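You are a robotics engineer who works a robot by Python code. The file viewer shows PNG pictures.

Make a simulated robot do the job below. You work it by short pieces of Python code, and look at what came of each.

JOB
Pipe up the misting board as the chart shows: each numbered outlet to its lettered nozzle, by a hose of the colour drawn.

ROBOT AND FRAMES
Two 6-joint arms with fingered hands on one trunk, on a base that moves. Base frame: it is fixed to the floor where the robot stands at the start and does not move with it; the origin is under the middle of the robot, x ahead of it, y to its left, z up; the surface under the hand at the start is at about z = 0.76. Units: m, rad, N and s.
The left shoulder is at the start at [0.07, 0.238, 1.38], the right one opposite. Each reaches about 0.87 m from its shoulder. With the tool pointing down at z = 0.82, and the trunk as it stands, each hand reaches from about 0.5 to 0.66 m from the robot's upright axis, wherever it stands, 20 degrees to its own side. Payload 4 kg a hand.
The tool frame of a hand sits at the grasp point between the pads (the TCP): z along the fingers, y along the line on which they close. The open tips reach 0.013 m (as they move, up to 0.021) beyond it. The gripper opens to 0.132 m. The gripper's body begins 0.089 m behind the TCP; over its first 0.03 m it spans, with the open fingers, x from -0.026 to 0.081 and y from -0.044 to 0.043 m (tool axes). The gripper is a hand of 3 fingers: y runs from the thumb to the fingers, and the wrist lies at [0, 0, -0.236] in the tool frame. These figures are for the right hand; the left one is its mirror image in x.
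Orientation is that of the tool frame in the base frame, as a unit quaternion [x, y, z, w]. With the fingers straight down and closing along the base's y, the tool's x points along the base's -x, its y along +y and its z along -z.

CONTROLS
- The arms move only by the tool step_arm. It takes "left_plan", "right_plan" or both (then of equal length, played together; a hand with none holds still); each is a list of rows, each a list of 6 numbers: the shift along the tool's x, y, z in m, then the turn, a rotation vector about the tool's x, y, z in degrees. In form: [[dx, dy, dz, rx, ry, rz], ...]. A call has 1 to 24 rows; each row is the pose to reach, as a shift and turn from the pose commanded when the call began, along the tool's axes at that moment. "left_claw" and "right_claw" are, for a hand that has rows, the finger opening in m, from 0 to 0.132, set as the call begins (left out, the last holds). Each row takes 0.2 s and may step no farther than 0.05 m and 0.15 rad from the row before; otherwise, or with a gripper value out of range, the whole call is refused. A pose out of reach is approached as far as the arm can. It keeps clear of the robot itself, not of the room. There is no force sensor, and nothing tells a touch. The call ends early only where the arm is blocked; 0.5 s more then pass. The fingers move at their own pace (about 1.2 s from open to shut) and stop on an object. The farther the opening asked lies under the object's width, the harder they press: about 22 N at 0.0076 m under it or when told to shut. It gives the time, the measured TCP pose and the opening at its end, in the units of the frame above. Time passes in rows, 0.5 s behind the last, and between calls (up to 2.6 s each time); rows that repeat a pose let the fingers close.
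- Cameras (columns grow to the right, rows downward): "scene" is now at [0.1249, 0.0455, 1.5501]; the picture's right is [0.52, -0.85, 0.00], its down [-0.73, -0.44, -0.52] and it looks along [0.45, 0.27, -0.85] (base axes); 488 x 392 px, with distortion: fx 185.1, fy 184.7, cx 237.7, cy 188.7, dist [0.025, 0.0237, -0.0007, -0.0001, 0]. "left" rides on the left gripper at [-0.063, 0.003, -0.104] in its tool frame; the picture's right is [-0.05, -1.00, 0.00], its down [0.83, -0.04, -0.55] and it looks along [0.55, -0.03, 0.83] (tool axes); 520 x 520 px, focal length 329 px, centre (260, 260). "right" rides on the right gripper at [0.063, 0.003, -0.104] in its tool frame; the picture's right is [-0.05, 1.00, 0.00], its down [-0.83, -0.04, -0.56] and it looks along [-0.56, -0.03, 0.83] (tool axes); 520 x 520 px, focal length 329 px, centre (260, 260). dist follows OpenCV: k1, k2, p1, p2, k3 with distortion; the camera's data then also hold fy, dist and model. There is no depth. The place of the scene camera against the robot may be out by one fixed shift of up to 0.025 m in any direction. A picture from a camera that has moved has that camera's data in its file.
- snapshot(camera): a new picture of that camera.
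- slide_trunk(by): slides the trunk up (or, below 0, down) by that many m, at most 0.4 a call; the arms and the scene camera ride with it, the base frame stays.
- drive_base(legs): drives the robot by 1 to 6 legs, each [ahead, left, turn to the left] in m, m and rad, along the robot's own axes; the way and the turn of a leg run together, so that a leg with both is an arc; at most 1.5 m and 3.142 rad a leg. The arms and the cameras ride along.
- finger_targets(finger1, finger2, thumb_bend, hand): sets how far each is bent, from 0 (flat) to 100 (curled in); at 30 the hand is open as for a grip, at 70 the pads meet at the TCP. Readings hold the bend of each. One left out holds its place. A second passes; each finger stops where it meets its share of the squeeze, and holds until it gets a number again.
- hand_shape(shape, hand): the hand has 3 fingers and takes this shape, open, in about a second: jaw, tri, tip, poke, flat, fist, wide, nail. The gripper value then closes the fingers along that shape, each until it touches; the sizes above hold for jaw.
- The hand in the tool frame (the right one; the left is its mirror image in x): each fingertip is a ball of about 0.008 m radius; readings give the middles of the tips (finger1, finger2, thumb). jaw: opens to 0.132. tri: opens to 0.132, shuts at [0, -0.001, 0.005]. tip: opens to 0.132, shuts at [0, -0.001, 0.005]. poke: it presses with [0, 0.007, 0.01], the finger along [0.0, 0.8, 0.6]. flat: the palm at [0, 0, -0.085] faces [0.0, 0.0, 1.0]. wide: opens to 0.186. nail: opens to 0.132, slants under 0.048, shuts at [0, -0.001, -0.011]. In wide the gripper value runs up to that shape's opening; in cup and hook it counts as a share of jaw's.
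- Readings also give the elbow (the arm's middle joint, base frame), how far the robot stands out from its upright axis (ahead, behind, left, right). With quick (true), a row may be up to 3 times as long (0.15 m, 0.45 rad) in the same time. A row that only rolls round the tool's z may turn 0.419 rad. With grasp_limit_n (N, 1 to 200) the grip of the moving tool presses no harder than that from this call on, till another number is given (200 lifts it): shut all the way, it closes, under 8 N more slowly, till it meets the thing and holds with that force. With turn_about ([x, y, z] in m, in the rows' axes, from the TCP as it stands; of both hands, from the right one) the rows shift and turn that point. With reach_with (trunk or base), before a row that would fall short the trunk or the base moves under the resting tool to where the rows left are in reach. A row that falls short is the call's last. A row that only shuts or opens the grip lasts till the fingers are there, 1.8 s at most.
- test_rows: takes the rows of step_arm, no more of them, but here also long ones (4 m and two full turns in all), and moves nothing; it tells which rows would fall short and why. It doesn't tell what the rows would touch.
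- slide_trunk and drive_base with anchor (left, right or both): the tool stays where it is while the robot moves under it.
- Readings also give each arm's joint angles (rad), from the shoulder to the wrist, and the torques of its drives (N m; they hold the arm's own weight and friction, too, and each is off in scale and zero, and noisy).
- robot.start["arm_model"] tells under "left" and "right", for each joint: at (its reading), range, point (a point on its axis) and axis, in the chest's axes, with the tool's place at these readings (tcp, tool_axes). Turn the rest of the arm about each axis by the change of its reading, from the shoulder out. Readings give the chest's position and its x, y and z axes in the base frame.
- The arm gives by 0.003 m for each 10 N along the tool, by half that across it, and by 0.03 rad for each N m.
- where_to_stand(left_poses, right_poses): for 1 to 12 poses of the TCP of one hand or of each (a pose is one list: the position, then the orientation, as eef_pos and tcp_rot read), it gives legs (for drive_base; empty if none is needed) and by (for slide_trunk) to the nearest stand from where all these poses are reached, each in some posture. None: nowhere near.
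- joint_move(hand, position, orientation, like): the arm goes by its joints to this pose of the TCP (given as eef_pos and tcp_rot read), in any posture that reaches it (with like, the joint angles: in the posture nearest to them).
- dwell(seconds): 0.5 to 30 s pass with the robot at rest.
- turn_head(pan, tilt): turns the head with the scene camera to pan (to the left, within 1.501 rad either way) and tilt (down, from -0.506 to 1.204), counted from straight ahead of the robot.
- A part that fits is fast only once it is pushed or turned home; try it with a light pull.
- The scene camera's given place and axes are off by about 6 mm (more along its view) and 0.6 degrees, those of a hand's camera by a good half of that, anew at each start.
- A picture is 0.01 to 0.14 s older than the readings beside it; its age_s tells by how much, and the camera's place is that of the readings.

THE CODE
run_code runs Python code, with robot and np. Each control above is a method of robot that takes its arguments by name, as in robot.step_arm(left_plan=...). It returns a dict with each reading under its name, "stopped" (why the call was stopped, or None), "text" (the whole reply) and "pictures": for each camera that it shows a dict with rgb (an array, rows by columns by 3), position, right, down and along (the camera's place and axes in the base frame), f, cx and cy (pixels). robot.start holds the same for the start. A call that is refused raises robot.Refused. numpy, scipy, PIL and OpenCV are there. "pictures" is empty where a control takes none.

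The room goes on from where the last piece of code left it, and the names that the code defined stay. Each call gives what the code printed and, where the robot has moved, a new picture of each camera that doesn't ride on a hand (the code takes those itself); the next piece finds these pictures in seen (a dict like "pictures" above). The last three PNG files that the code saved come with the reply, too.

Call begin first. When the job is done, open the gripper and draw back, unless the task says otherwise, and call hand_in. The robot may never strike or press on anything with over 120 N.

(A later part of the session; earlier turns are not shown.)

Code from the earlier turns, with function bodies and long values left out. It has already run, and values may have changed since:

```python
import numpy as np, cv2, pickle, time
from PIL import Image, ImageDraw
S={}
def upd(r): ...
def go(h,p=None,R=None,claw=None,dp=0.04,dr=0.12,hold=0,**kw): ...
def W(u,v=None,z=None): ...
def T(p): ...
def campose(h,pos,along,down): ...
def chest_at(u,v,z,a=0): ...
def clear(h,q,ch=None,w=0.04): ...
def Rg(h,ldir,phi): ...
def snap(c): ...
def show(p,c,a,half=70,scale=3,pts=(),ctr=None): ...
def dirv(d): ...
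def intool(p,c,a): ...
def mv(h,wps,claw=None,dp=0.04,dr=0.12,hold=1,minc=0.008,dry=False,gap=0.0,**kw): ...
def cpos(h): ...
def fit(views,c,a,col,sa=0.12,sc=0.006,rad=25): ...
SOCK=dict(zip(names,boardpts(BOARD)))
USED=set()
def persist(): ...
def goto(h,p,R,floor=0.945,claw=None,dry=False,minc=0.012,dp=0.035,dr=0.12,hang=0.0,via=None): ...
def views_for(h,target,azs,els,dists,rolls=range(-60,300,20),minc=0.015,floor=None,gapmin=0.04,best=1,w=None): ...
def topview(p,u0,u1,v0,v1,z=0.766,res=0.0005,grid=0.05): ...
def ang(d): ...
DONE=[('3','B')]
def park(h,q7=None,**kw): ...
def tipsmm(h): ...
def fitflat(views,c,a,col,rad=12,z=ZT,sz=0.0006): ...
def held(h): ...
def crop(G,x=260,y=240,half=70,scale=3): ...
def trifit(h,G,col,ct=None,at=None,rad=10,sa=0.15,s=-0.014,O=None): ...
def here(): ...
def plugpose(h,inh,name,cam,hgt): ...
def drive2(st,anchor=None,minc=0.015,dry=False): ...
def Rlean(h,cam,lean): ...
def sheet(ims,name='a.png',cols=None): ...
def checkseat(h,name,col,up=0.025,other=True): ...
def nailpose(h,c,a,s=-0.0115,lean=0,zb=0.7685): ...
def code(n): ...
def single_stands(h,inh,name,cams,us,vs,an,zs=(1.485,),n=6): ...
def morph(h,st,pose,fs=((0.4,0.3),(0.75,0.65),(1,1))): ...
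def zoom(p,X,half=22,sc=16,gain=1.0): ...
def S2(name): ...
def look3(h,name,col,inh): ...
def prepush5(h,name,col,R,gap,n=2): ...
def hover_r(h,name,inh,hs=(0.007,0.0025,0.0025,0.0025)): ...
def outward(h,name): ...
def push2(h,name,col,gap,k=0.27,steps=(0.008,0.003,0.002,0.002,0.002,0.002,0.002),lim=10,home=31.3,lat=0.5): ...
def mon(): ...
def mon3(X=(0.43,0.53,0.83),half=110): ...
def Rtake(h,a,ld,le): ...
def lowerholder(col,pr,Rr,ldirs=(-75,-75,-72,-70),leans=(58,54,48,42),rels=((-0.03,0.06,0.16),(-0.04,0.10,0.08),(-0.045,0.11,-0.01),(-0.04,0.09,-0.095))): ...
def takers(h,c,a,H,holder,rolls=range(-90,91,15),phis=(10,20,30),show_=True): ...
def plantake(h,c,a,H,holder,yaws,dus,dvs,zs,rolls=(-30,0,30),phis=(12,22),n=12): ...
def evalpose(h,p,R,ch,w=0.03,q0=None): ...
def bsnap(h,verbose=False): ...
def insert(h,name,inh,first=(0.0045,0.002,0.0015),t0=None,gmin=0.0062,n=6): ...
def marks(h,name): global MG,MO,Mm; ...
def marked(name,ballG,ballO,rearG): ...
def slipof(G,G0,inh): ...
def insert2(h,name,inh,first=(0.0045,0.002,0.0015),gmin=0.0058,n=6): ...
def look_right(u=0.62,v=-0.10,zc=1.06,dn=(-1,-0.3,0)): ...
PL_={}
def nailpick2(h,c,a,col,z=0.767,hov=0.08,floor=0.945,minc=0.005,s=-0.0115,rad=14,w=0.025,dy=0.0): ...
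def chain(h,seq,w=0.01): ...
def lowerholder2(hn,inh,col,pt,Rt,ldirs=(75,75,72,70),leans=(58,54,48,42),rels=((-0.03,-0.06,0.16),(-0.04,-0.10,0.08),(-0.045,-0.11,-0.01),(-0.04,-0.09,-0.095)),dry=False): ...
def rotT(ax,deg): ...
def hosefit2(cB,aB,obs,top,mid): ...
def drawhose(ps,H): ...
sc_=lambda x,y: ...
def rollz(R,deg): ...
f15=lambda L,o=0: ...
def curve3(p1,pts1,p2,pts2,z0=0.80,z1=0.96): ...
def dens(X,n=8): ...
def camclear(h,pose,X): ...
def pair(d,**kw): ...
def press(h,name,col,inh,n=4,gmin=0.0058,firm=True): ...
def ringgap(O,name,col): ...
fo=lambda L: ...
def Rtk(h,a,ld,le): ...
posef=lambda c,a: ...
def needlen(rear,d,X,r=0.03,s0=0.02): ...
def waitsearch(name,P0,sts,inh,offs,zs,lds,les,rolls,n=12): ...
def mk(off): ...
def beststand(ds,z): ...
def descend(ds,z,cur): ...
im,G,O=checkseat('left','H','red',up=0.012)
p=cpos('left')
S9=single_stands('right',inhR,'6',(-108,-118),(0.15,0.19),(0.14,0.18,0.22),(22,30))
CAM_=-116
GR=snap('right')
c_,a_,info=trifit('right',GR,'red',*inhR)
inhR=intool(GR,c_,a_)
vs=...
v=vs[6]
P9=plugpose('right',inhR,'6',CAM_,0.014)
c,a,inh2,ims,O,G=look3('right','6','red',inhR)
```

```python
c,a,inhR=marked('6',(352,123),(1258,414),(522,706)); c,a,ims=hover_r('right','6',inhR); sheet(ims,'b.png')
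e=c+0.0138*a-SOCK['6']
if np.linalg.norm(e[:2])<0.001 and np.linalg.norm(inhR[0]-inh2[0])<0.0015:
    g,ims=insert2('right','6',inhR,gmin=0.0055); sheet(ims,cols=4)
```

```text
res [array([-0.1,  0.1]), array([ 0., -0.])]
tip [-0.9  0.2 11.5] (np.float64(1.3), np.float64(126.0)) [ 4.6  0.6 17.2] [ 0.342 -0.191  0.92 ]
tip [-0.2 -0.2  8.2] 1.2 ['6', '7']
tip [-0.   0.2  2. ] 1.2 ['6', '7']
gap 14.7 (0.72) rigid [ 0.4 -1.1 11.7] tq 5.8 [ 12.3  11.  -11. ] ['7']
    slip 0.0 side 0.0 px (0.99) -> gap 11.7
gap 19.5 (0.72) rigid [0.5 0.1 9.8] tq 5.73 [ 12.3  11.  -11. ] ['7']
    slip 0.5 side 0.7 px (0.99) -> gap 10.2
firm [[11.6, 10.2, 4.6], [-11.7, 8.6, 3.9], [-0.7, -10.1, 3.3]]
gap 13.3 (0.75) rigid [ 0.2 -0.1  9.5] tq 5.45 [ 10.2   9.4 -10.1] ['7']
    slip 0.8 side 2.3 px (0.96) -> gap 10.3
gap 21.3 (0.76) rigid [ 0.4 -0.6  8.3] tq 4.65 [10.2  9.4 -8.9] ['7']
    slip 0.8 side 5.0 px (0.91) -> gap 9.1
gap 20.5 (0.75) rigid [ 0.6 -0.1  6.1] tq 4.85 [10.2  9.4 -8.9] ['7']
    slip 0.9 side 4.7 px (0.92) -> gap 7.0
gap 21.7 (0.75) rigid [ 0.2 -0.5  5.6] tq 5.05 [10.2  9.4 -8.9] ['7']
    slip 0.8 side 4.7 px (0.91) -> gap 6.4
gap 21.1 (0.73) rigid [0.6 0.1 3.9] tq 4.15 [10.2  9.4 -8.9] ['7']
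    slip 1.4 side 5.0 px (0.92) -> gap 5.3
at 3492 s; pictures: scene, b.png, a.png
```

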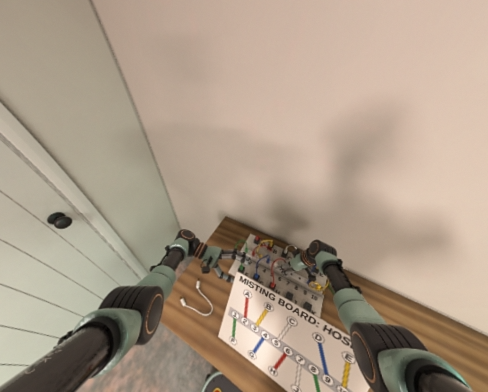

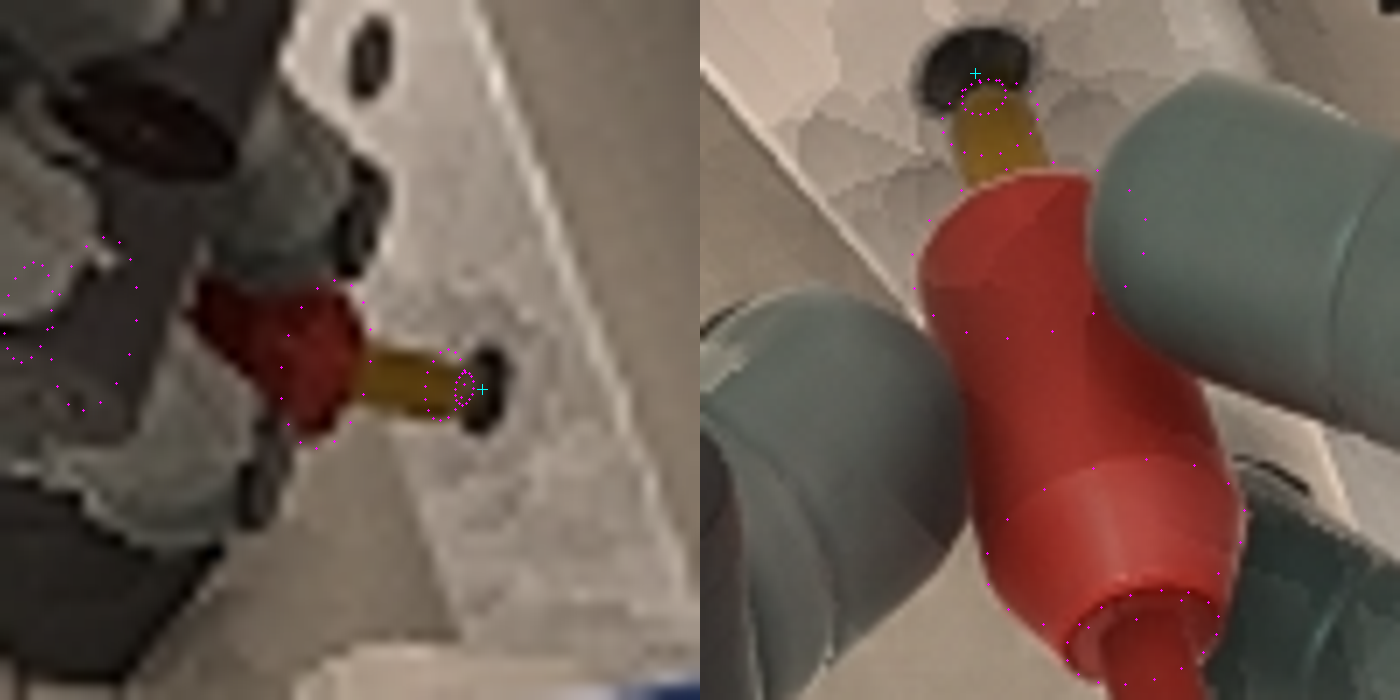

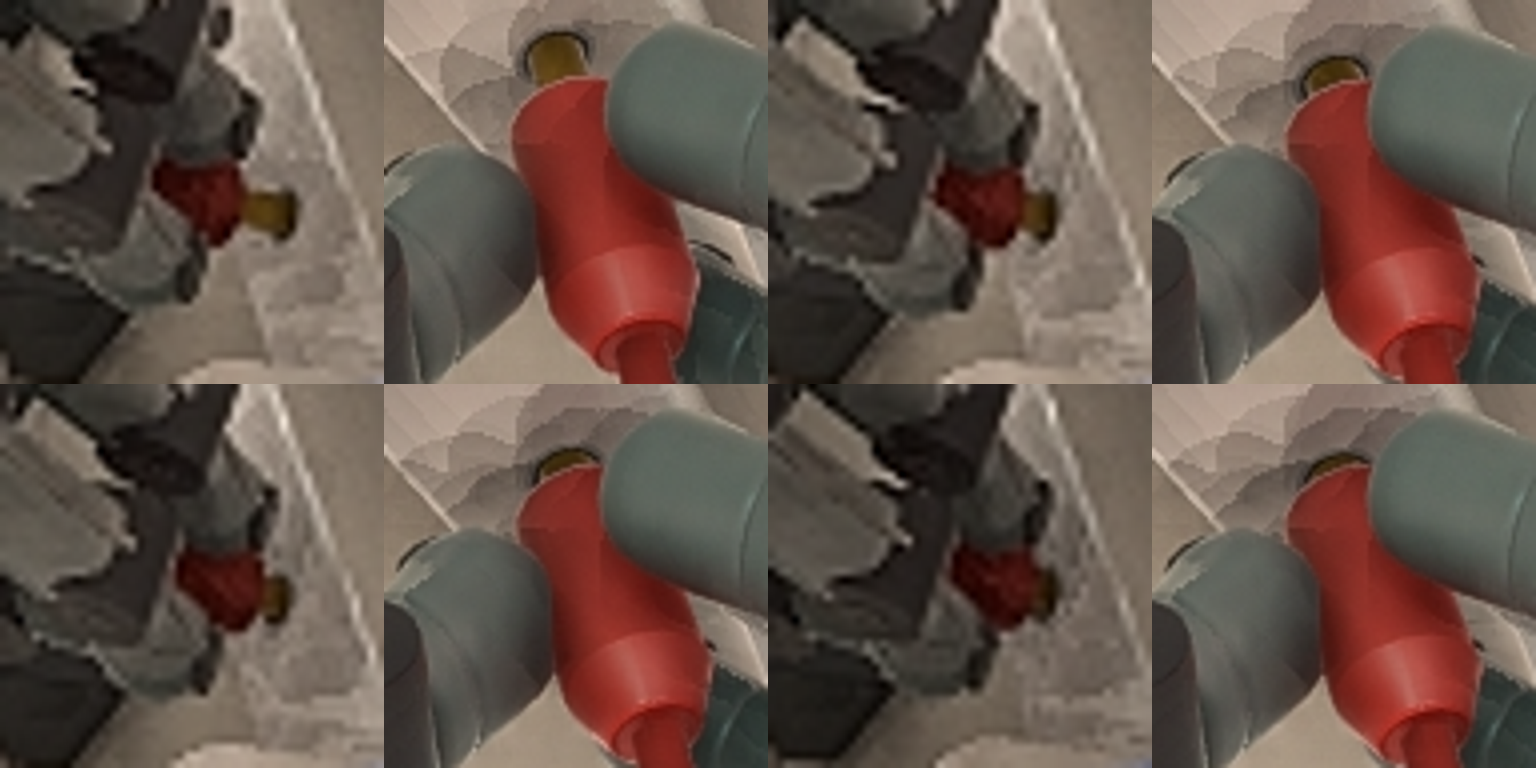

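```python
mv('right',[(cpos('right')+[0,0,0.0012],None)],dp=0.002,hold=1,minc=0.003); go('right',claw=0.022,hold=2,grasp_limit_n=200)
mv('right',[(cpos('right')+[0,0,0.016],None)],dp=0.006,hold=1,minc=0.003); im0=[crop(snap('right'),260,220,130,1.5)]
im0+=prepush5('right','6','red',Rlean('right',-116,0),0.0052); O=bsnap('left'); im0+=[zoom(O,SOCK['6']+[0,0,0.035],half=48,sc=4)]; sheet(im0,'b.png')
ims=push2('right','6','red',0.0052,k=0.3,steps=(0.008,0.003,0.002,0.002,0.002,0.002,0.0015,0.0015),home=30.6); im,G,O=checkseat('right','6','red',up=0.005); sheet(ims+[i.resize((384,384)) for i in im],cols=4)
```

```text
off [-0.1 -0.5 -0.7] 36.0
tips [[11.7, 5.3, 4.0], [-11.7, 6.2, 4.3], [0.3, -7.9, 3.0]]
 tool [-0.7 -0.6 38.9] defl [ 0.1 -0.1  1.1] dtq 1.9 [ 7.  6. -7.] gap 5.3 [17]
 tool [-0.1 -0.3 37.6] defl [1.1 0.4 2.7] dtq 3.9 [ 7.  6. -7.] gap 5.7 [17]
 tool [ 0.5  0.2 34.8] defl [2.1 1.  1.9] dtq 5.1 [ 7.  5. -7.] gap 5.4 [16]
 tool [ 0.4 -1.1 36.1] defl [2.7 0.2 5.2] dtq 6.7 [ 7.  7. -6.] gap 3.5 [16]
 tool [-0.  -0.9 33.3] defl [3.  0.1 4.5] dtq 7.4 [ 7.  7. -6.] gap 0.1 [16]
 tool [-0.2 -0.9 32.8] defl [3.4 0.  6. ] dtq 8.7 [ 6.  7. -6.] gap 0.2 [16]
 tool [-0.2 -0.7 32.4] defl [ 3.7 -0.   7.1] dtq 9.6 [ 6.  7. -7.] gap 0.8 [16]
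 tool [ 0.  -0.7 32.2] defl [ 4.1 -0.1  8.4] dtq 10.3 [ 6.  7. -7.] gap 0.4 [16]
seat right [-0.2  0.5 -0.9] [48]
seat left [-0.  -0.   0.6] [14]
at 3510 s; pictures: scene, b.png, a.png
```

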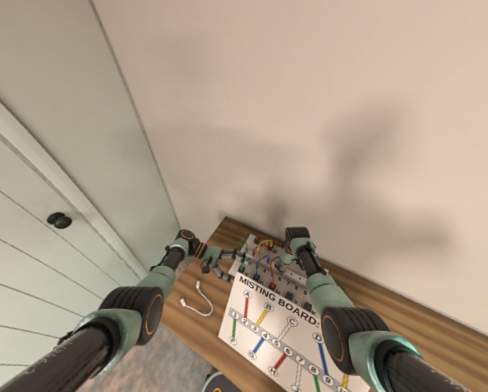

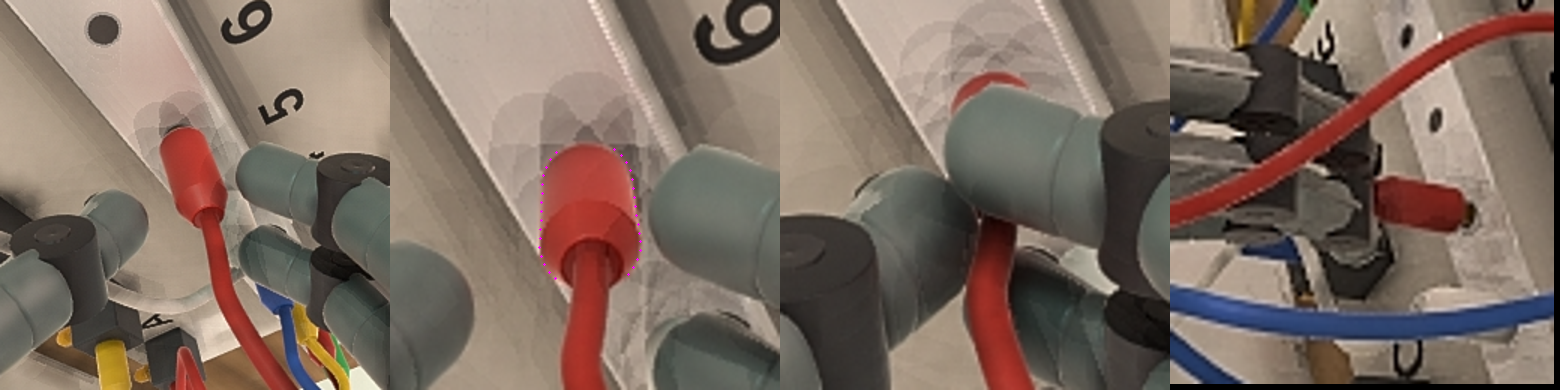

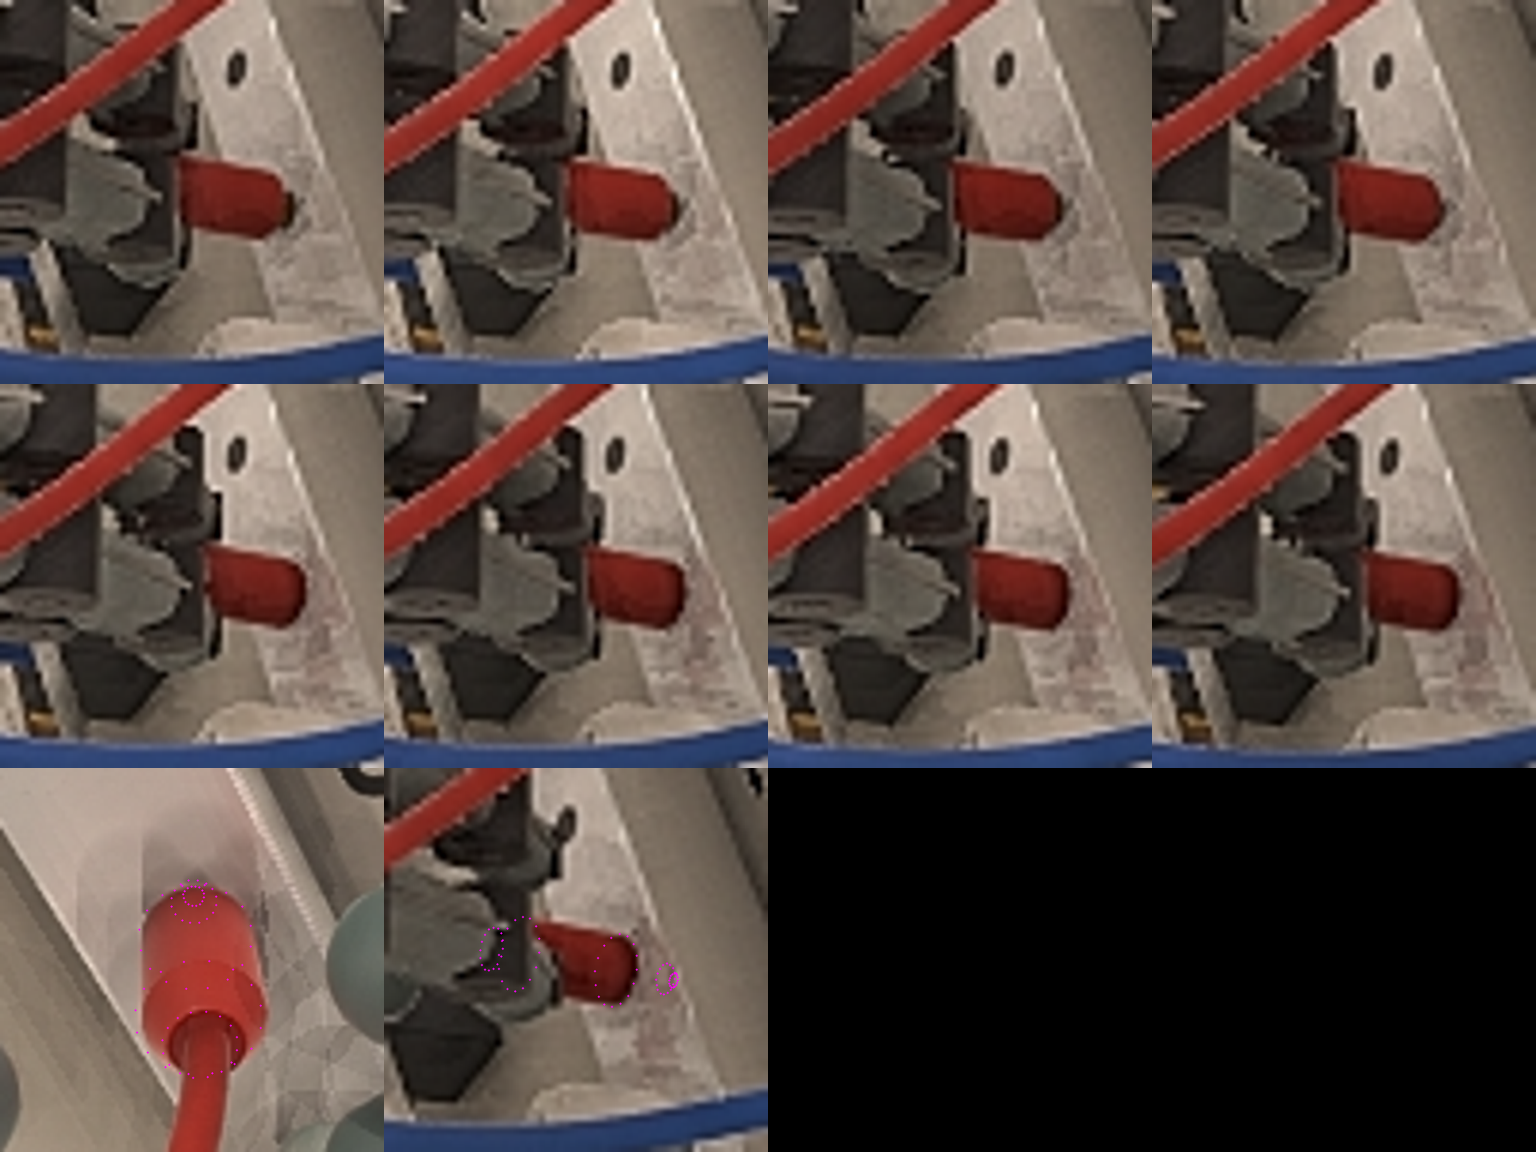

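```python
USED.add('6'); DONE.append(('6','H')); persist()
go('right',claw=0.036,hold=0); p=cpos('right'); d=dirv(-112)
mv('right',[(p+d*0.03+[0,0,0.015],Rlean('right',-116,-6)),(p+d*0.055+[0,0,0.05],Rlean('right',-116,-12)),(p+d*0.07+[0.01,0,0.13],Rlean('right',-116,-18))],dp=0.012,minc=0.003); O=snap('left'); Image.fromarray(O['rgb']).save('b.png')
park('left'); park('right',q7=-1.8); drive2((0.03,0.22,1.485,0))
p,R=campose('left',W(0.47,0.56,1.05),W(0,0,-1),W(-1,0.3,0)); goto('left',T(p),R,claw=0.13); go('left',hold=2); G=bsnap('left'); topview(G,0.32,0.62,0.40,0.68,z=0.766,res=0.00035).save('a.png'); print(G['holes'])
```

```text
at [0.026 0.226 1.485 0.   ]
[]
at 3532 s; pictures: scene, b.png, a.png
```

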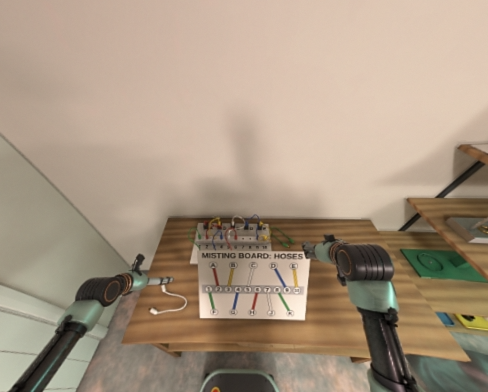

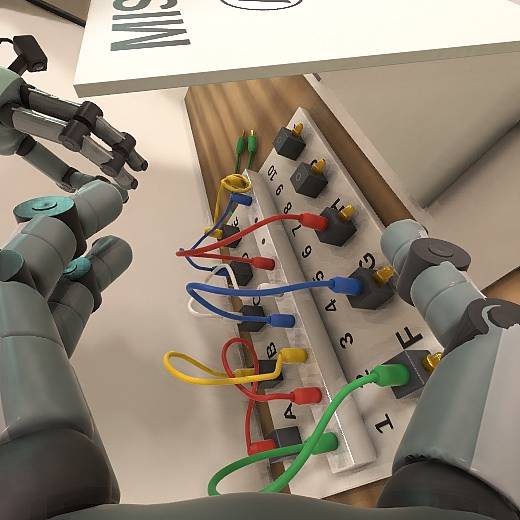

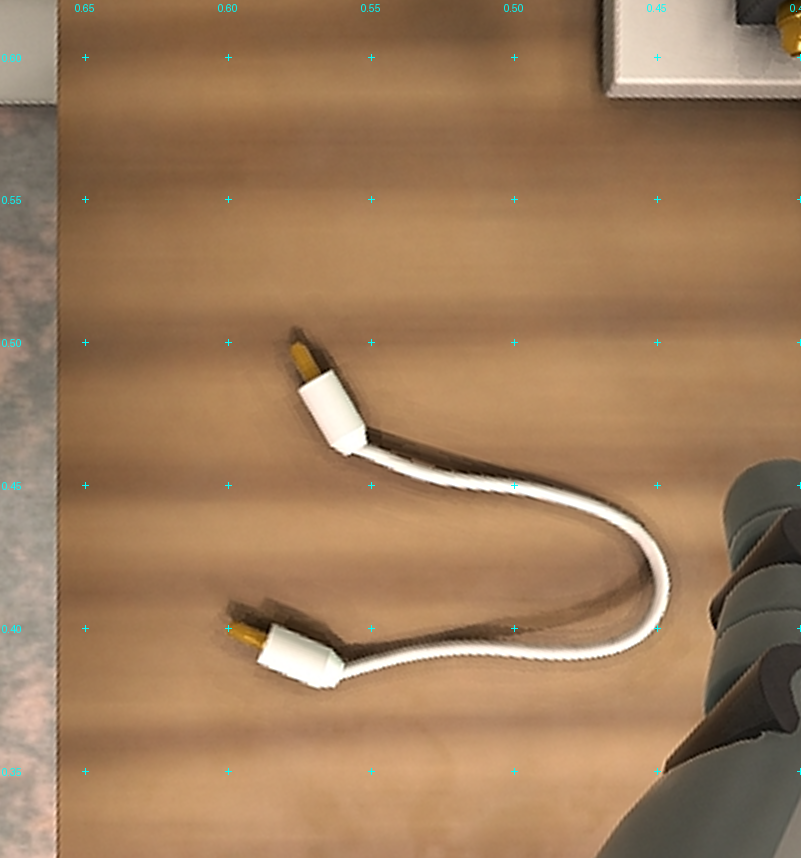

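```python
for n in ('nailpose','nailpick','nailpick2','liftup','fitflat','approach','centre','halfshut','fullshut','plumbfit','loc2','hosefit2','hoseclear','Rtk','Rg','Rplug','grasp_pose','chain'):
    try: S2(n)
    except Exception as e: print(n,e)
topview(G,0.32,0.62,0.40,0.68,z=0.766,res=0.00035).save('a.png')
```

```text
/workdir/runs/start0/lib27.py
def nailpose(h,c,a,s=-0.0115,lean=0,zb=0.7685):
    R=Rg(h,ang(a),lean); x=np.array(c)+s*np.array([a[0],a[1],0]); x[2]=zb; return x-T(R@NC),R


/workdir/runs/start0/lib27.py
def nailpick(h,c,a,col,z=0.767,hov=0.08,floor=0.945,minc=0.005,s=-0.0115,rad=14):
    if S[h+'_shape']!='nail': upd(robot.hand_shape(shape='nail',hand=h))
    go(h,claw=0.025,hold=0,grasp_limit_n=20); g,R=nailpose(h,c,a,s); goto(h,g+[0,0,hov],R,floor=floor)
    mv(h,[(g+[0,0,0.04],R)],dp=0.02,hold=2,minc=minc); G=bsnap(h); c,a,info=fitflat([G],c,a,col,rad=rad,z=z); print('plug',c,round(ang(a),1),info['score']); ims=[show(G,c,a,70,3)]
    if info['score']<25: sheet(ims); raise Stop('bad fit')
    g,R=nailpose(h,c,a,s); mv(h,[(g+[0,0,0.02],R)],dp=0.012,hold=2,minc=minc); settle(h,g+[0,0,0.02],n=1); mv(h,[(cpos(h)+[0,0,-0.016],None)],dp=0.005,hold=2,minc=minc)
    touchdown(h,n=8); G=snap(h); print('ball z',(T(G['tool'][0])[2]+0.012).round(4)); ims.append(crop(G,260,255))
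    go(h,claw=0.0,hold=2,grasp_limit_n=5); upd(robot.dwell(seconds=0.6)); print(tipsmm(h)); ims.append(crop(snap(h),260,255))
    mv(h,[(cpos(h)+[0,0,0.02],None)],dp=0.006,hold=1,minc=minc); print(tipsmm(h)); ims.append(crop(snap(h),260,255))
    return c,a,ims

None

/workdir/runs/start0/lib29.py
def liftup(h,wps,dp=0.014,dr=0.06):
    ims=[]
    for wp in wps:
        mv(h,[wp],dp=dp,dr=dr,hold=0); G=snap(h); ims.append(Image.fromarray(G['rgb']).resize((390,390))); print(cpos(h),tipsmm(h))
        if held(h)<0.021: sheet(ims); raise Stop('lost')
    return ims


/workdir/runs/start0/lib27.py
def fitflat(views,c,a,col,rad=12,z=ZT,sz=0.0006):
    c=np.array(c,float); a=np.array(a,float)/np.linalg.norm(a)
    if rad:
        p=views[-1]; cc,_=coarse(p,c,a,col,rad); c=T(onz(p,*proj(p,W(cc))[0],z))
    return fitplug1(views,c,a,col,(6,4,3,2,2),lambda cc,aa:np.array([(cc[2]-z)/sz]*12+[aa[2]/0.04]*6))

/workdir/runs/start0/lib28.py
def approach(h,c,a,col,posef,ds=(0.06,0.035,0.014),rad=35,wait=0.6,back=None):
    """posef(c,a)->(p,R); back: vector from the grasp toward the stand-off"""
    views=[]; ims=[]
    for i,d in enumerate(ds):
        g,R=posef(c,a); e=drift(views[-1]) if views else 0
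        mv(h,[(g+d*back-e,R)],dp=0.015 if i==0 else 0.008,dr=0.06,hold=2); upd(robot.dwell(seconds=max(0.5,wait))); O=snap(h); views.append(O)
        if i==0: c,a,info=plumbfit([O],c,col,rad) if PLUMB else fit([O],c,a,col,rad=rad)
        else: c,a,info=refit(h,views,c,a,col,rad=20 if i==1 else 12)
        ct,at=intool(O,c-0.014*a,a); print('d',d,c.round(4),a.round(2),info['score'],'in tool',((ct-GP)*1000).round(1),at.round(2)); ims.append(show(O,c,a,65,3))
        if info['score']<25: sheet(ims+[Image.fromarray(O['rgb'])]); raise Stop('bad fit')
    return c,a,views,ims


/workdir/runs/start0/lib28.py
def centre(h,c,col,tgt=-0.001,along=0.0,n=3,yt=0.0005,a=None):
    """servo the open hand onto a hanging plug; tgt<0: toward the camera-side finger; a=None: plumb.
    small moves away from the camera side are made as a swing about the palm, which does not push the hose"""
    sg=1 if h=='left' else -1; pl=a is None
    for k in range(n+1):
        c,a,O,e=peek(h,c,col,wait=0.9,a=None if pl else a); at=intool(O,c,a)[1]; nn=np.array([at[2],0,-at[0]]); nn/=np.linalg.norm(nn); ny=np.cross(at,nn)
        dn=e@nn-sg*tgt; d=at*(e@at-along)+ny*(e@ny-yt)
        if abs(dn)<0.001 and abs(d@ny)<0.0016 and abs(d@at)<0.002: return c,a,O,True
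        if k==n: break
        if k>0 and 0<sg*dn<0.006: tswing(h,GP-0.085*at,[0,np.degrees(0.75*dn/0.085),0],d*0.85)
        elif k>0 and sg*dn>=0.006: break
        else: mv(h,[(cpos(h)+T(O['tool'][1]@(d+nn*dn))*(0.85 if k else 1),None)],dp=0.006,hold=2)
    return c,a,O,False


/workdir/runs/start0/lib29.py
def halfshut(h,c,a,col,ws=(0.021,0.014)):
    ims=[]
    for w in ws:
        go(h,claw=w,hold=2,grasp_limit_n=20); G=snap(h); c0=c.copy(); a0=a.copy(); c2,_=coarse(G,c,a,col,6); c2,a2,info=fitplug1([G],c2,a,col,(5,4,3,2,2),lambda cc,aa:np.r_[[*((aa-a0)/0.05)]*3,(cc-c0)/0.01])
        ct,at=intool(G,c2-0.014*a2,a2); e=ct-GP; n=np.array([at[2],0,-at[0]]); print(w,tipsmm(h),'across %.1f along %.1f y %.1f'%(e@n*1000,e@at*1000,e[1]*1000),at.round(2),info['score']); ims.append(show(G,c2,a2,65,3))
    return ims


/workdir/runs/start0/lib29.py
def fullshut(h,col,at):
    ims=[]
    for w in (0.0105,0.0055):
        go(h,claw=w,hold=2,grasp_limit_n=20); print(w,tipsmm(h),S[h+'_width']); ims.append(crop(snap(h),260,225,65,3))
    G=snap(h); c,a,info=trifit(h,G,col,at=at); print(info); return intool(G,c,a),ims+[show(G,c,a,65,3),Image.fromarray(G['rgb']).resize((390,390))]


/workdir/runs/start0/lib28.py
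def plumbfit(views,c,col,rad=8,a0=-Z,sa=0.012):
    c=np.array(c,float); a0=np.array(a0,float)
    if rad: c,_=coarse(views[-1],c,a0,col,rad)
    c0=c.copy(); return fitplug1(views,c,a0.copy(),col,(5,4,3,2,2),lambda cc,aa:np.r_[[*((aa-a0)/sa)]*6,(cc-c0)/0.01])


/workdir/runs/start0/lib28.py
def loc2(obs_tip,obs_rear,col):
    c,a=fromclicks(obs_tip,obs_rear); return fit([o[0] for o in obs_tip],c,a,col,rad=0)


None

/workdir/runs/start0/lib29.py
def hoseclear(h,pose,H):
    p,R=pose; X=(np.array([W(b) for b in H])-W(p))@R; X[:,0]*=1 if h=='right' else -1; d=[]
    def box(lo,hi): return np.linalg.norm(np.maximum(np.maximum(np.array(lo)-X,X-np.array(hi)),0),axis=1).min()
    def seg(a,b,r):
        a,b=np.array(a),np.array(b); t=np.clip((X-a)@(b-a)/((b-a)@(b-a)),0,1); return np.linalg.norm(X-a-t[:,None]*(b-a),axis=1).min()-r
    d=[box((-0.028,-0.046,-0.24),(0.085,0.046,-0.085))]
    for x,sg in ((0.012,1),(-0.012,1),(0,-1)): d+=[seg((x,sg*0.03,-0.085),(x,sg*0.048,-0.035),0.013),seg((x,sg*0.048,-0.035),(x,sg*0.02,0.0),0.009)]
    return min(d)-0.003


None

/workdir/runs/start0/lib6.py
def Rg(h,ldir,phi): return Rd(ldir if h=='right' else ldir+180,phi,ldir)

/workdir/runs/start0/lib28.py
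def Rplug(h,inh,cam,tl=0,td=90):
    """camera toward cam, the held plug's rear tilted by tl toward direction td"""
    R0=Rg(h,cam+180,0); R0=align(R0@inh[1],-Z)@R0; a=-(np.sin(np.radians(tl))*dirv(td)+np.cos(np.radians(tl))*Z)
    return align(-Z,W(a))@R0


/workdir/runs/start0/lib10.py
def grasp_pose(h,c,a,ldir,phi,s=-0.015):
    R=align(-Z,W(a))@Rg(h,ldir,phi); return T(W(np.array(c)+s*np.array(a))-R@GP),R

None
at 3532 s; pictures: a.png
```

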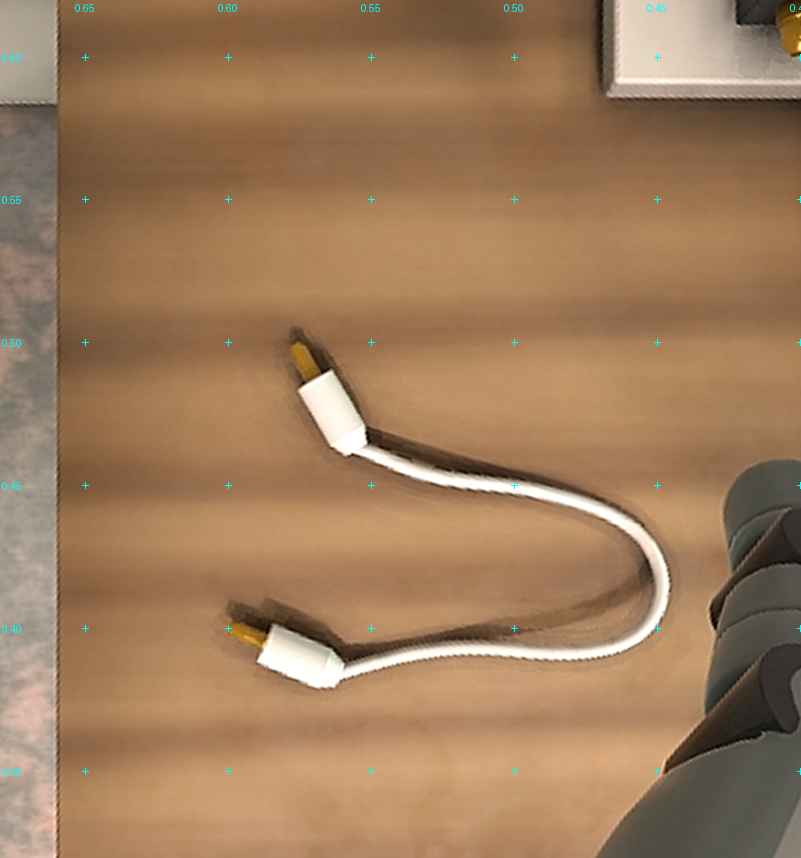

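```python
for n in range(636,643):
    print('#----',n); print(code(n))
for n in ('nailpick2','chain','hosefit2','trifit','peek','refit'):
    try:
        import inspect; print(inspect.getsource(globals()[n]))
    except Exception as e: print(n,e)
```

```text
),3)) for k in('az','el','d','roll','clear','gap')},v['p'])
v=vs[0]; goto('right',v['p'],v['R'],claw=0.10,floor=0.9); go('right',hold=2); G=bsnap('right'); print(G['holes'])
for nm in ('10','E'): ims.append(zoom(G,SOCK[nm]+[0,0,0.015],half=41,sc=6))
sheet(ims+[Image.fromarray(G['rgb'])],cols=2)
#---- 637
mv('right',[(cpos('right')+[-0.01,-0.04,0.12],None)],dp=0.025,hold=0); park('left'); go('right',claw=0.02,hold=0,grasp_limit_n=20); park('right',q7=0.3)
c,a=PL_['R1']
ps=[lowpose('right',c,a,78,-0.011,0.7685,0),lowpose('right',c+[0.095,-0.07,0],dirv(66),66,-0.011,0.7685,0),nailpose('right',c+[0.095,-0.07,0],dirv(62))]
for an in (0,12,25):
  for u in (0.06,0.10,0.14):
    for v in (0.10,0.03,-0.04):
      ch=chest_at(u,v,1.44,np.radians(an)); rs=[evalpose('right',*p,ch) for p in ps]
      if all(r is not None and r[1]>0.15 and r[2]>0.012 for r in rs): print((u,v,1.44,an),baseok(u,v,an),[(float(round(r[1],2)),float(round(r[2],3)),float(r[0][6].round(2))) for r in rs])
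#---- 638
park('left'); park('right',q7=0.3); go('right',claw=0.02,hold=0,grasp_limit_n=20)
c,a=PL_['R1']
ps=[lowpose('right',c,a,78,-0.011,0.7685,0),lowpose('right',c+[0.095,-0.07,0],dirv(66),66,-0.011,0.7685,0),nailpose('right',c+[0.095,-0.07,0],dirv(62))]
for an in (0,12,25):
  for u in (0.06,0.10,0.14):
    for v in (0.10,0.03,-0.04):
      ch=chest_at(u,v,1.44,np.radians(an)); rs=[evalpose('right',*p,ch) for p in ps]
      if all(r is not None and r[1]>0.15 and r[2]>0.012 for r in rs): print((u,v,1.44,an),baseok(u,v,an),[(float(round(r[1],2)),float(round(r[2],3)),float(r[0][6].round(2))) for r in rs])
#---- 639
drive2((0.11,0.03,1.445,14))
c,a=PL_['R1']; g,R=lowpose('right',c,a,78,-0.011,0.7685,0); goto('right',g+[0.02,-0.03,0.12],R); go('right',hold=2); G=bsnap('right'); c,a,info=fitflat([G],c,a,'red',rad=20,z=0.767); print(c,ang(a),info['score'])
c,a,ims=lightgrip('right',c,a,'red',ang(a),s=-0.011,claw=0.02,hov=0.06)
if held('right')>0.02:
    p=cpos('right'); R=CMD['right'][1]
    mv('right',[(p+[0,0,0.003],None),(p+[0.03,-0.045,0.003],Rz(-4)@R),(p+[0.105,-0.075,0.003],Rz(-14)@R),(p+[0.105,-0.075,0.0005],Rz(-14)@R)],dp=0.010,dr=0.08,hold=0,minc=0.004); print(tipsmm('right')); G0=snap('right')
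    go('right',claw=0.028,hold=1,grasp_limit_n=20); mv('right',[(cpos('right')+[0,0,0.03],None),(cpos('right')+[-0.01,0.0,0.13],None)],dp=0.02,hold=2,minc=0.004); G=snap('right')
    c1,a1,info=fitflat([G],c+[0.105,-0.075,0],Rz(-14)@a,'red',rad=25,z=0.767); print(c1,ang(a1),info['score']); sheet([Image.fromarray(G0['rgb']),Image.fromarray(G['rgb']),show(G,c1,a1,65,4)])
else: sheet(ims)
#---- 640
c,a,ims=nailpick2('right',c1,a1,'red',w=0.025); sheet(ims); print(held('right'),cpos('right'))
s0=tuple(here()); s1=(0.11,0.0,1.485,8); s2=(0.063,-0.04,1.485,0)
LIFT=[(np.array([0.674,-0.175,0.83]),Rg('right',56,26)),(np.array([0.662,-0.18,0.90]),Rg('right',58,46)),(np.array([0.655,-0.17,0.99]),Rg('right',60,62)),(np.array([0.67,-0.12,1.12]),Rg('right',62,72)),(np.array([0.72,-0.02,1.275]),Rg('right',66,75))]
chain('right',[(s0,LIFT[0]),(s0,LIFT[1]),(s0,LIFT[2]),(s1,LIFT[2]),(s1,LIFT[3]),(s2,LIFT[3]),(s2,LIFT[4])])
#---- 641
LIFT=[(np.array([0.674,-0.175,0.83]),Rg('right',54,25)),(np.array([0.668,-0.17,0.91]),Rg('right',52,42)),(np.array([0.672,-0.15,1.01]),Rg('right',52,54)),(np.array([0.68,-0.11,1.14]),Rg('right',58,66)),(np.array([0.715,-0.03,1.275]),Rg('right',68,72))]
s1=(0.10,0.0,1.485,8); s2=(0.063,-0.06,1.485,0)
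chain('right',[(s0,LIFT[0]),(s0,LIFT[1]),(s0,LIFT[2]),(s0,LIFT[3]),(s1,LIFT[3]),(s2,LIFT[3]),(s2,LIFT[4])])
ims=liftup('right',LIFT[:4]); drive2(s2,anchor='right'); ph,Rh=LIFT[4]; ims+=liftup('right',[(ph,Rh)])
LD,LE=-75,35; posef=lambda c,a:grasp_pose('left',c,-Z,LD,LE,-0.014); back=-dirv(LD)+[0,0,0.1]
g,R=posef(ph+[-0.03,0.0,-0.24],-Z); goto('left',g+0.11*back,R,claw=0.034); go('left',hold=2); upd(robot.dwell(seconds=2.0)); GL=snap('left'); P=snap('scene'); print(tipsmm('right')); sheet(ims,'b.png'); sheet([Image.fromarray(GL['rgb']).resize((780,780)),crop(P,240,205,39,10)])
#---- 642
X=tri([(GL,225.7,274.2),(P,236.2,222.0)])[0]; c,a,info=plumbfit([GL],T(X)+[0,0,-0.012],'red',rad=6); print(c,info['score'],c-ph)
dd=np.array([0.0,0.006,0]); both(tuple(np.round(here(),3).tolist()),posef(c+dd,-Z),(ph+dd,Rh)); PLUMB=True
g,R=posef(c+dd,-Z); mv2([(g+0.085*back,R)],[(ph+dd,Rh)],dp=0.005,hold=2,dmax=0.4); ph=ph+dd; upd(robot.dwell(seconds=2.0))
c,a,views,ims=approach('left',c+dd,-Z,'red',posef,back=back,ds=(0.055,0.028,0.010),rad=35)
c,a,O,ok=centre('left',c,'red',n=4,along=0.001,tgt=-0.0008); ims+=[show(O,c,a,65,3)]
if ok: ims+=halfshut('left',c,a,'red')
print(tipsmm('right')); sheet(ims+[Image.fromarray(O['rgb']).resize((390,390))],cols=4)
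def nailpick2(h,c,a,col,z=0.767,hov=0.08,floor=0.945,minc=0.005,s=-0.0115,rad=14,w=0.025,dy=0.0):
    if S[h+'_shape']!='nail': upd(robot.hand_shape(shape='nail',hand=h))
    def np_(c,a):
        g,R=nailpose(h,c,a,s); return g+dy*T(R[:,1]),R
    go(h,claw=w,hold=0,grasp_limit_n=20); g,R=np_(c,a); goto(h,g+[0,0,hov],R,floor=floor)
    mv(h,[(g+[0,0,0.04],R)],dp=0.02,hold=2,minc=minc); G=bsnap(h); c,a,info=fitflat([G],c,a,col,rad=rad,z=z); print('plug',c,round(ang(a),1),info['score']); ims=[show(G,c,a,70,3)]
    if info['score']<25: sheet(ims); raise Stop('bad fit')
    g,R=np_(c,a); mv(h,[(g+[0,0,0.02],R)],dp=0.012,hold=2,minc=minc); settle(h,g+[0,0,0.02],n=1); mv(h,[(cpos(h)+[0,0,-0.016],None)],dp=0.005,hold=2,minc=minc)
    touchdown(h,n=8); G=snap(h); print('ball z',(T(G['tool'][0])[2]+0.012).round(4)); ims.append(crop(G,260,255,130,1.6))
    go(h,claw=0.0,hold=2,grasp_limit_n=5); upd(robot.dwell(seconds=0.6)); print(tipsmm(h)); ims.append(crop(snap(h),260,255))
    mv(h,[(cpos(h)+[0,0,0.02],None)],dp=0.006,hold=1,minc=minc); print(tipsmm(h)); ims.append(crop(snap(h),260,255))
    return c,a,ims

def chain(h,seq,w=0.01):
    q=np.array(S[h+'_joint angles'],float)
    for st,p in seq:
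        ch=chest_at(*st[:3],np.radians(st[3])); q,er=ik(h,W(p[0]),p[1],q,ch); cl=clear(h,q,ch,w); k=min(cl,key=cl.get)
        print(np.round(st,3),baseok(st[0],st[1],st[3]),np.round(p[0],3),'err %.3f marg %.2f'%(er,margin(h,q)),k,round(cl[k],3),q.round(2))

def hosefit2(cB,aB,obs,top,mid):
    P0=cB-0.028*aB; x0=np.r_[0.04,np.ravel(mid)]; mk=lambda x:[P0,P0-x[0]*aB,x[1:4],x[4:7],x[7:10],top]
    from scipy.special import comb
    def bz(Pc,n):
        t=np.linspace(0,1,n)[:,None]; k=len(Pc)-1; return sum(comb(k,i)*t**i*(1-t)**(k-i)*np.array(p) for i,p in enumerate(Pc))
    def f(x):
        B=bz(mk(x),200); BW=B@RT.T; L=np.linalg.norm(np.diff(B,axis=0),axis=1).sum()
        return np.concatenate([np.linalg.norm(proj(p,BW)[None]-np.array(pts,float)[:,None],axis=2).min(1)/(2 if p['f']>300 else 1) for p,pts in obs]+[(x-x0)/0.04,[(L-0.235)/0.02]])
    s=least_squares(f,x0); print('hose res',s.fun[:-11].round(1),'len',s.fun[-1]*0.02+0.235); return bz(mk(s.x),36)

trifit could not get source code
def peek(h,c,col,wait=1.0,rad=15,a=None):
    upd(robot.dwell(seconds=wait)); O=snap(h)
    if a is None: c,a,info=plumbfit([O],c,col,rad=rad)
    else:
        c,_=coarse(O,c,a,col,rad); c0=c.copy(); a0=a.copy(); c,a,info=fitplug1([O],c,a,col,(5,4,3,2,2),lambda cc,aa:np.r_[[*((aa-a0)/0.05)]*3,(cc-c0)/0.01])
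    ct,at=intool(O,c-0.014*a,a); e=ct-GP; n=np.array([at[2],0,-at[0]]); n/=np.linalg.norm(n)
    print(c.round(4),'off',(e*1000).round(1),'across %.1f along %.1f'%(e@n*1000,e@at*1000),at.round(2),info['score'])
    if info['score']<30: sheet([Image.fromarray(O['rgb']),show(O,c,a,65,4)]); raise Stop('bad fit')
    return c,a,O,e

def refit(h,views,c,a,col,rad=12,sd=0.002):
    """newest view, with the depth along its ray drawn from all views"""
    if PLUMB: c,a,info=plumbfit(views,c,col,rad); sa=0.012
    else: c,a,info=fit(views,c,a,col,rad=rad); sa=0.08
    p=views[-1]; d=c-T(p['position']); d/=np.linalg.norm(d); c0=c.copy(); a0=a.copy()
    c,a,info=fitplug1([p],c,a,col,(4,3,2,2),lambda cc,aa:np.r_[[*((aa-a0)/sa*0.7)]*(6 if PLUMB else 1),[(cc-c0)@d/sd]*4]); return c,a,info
at 3532 s; pictures: none, as the robot has not moved
```

```python
L=[]
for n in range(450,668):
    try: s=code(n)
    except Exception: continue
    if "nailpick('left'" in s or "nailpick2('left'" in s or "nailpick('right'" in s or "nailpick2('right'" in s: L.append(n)
print(L)
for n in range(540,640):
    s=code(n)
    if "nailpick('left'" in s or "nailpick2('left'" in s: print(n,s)
```

```text
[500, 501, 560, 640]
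at 3532 s; pictures: none, as the robot has not moved
```

```python
c2,a2,i2=fitflat([G],np.array([0.395,0.587,0.767]),dirv(70),'white',rad=8,z=0.767); c1,a1,i1=fitflat([G],np.array([0.487,0.569,0.767]),dirv(28),'white',rad=8,z=0.767)
print(c2,ang(a2),i2['score'],c1,ang(a1),i1['score']); PL_['W2']=(c2,a2); PL_['W1']=(c1,a1)
sheet([show(G,c2,a2,40,8),show(G,c1,a1,40,8)])
g,R=nailpose('left',c2,a2)
for st in ((0.03,0.22,1.44,0),(0.03,0.17,1.44,0),(0.03,0.12,1.44,0),(0.0,0.17,1.44,0),(0.0,0.12,1.44,0)):
    ch=chest_at(*st[:3],0); r=evalpose('left',g,R,ch); r2=evalpose('left',g+[0,0,0.08],R,ch); print(st,None if r is None else (r[1].round(2),round(r[2],3),r[0].round(2)),None if r2 is None else (r2[1].round(2),round(r2[2],3)))
print(S['left_joint angles'],cpos('right'),S['right_joint angles'])
```

```text
[0.3955 0.5872 0.767 ] 66.4354692176907 42.4 [0.4871 0.5697 0.767 ] 30.364097979573767 46.1
(0.03, 0.22, 1.44, 0) (np.float64(0.53), np.float64(0.096), array([-0.07,  0.27,  0.  ,  1.26,  0.29, -1.21, -0.5 ])) (np.float64(0.56), np.float64(0.14))
(0.03, 0.17, 1.44, 0) (np.float64(0.63), np.float64(0.096), array([-0.04,  0.37,  0.  ,  1.18,  0.41, -1.17, -0.56])) (np.float64(0.62), np.float64(0.14))
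(0.03, 0.12, 1.44, 0) (np.float64(0.71), np.float64(0.096), array([ 0.  ,  0.45,  0.  ,  1.06,  0.51, -1.12, -0.65])) (np.float64(0.68), np.float64(0.14))
(0.0, 0.17, 1.44, 0) (np.float64(0.6), np.float64(0.096), array([ 0.07,  0.35,  0.  ,  1.07,  0.38, -1.17, -0.59])) (np.float64(0.6), np.float64(0.14))
(0.0, 0.12, 1.44, 0) (np.float64(0.68), np.float64(0.096), array([ 0.12,  0.43,  0.  ,  0.94,  0.48, -1.12, -0.69])) (np.float64(0.66), np.float64(0.14))
[-0.297, 0.456, 0.0, 1.716, 0.597, -0.829, 1.223] [ 0.493  -0.0305  1.1111] [-0.206, 0.054, 0.0, 2.306, 0.007, -1.449, -1.799]
at 3532 s; pictures: a.png
```

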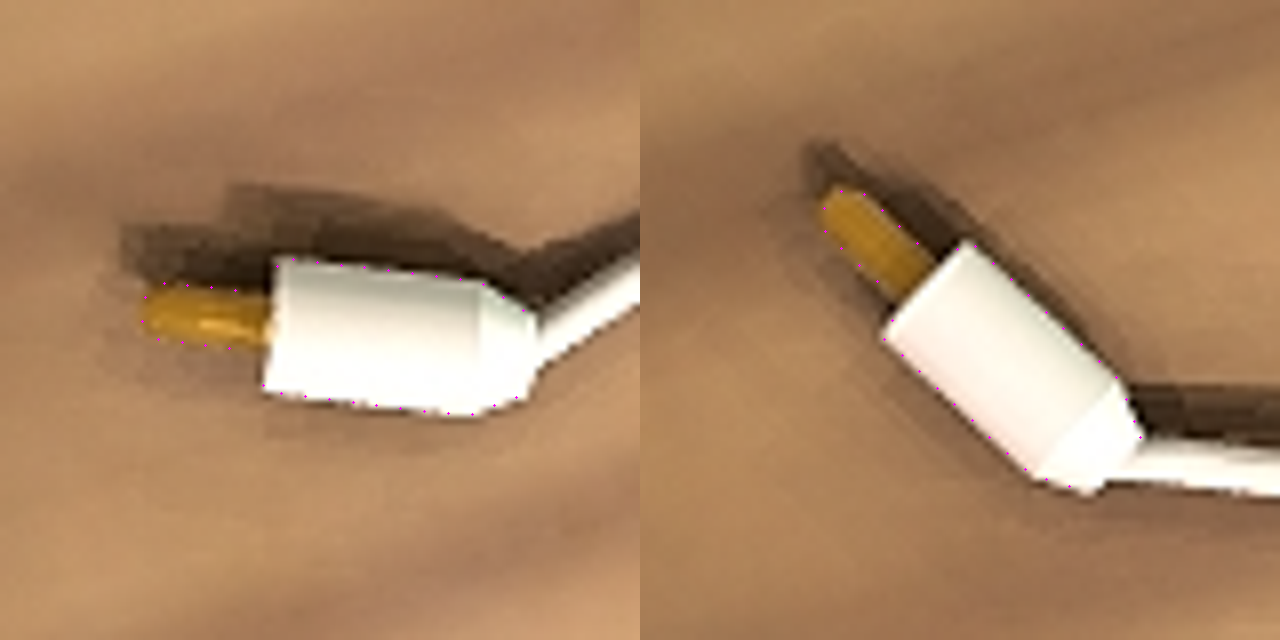

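```python
G_top=G
upd(robot.hand_shape(shape='nail',hand='left')); go('left',claw=0.025,hold=0,grasp_limit_n=20)
print(clear('right',np.array(S['right_joint angles']),chest_at(0.03,0.17,1.44,0),S['right_width']))
g,R=nailpose('left',c2,a2); goto('left',g+[0,0,0.16],R,floor=0.9)
drive2((0.03,0.17,1.44,0),anchor='left')
mv('left',[(g+[0,0,0.06],R)],dp=0.02,hold=2); G=bsnap('left')
c,a,info=fit([G_top,G],c2,a2,'white',rad=0,sa=0.4,sc=0.02); print(c,a,info['score'])
sheet([Image.fromarray(G['rgb']),show(G,c,a,52,5)])
```

```text
{'chart': np.float64(0.04039191218458921), 'wall': np.float64(0.36974556702375455), 'table': np.float64(0.33647459976394556), 'board': np.float64(0.3716793161485664), 'shelf': np.float64(0.47748771489005776)}
at [0.037 0.165 1.441 0.172]
[0.3954 0.5859 0.7686] [0.3971 0.9168 0.0427] 118.4
at 3545 s; pictures: scene, a.png
```

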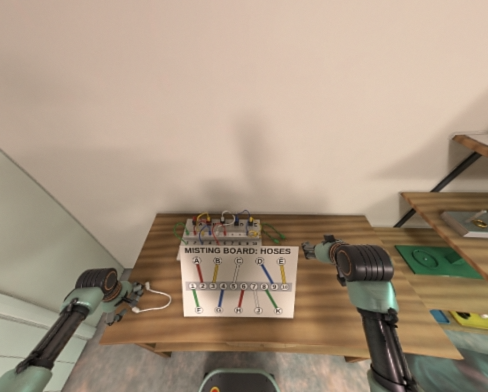

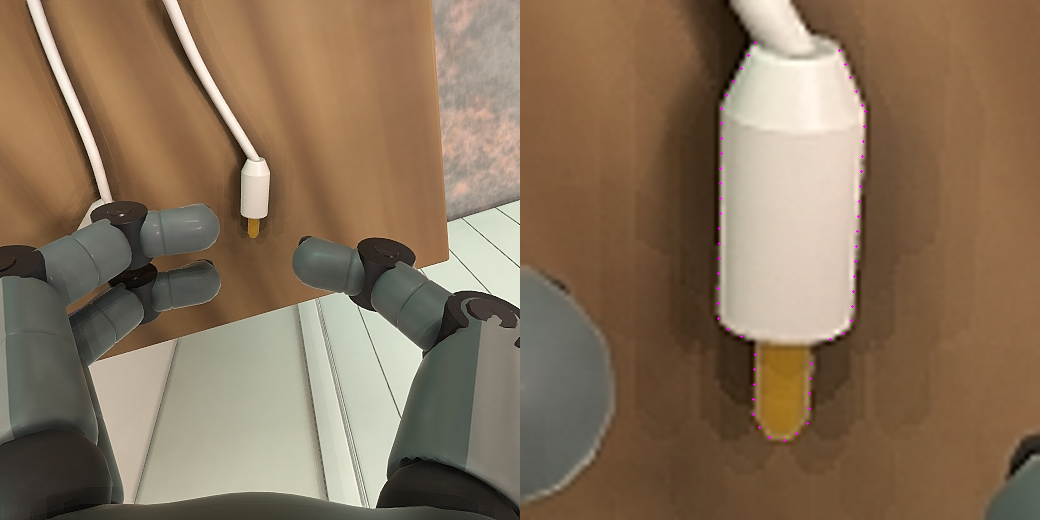

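```python
a_=np.array([a[0],a[1],0]); a_/=np.linalg.norm(a_)
c,a,ims=nailpick2('left',c,a_,'white',z=0.768,hov=0.06,floor=0.8,rad=0,w=0.025); sheet(ims+[Image.fromarray(snap('left')['rgb']).resize((420,420))],cols=3); print(held('left'),cpos('left'))
s0=tuple(here()); s1=(s0[0],s0[1],1.485,0); s2=(0.063,0.16,1.485,0)
LIFT=[(np.array([0.39,0.565,0.83]),Rg('left',64,20)),(np.array([0.395,0.555,0.91]),Rg('left',60,30)),(np.array([0.40,0.55,0.99]),Rg('left',55,36)),(np.array([0.42,0.54,1.07]),Rg('left',45,38)),(np.array([0.49,0.54,1.12]),Rg('left',10,44)),(np.array([0.56,0.51,1.19]),Rg('left',-25,52)),(np.array([0.61,0.46,1.25]),Rg('left',-55,60))]
chain('left',[(s0,LIFT[0]),(s0,LIFT[1]),(s0,LIFT[2]),(s1,LIFT[2])]+[(s1,l) for l in LIFT[3:]]+[(s2,LIFT[-1])])
```

```text
plug [0.3935 0.5853 0.768 ] 66.7 83.9
ball z 0.7683
[[-12.0, 12.2, -11.0], [12.5, 12.6, -11.2], [0.3, -14.9, -12.8]]
[[-12.0, 12.2, -11.0], [12.5, 12.6, -11.2], [0.2, -16.2, -12.7]]
0.0288 [0.3885 0.574  0.7756]
[0.037 0.165 1.44  0.172] True [0.39  0.565 0.83 ] err 0.000 marg 0.54 chart 0.108 [-0.28  0.29  0.    1.67 -0.05 -1.26 -0.35]
[0.037 0.165 1.44  0.172] True [0.395 0.555 0.91 ] err 0.000 marg 0.48 chart 0.109 [-0.37  0.22  0.    1.96 -0.27 -1.37 -0.4 ]
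[0.037 0.165 1.44  0.172] True [0.4  0.55 0.99] err 0.000 marg 0.31 chart 0.121 [-0.41  0.22  0.    2.21 -0.34 -1.48 -0.52]
[0.037 0.165 1.485 0.   ] True [0.4  0.55 0.99] err 0.000 marg 0.44 chart 0.121 [-0.42  0.18  0.    2.08 -0.38 -1.34 -0.48]
[0.037 0.165 1.485 0.   ] True [0.42 0.54 1.07] err 0.000 marg 0.21 chart 0.137 [-0.4   0.27  0.    2.3  -0.27 -1.47 -0.65]
[0.037 0.165 1.485 0.   ] True [0.49 0.54 1.12] err 0.000 marg 0.22 chart 0.155 [-0.46  0.95  0.    2.29  0.25 -1.04 -0.67]
[0.037 0.165 1.485 0.   ] True [0.56 0.51 1.19] err 0.000 marg 0.43 chart 0.193 [-0.63  1.82  0.    2.08 -0.05 -0.16  0.03]
[0.037 0.165 1.485 0.   ] True [0.61 0.46 1.25] err 0.000 marg 0.25 chart 0.236 [-0.84  2.32  0.    1.7   0.91  0.7  -0.84]
[0.063 0.16  1.485 0.   ] True [0.61 0.46 1.25] err 0.000 marg 0.38 chart 0.236 [-0.76  2.18  0.    1.79  0.73  0.62 -0.78]
at 3558 s; pictures: scene, a.png
```

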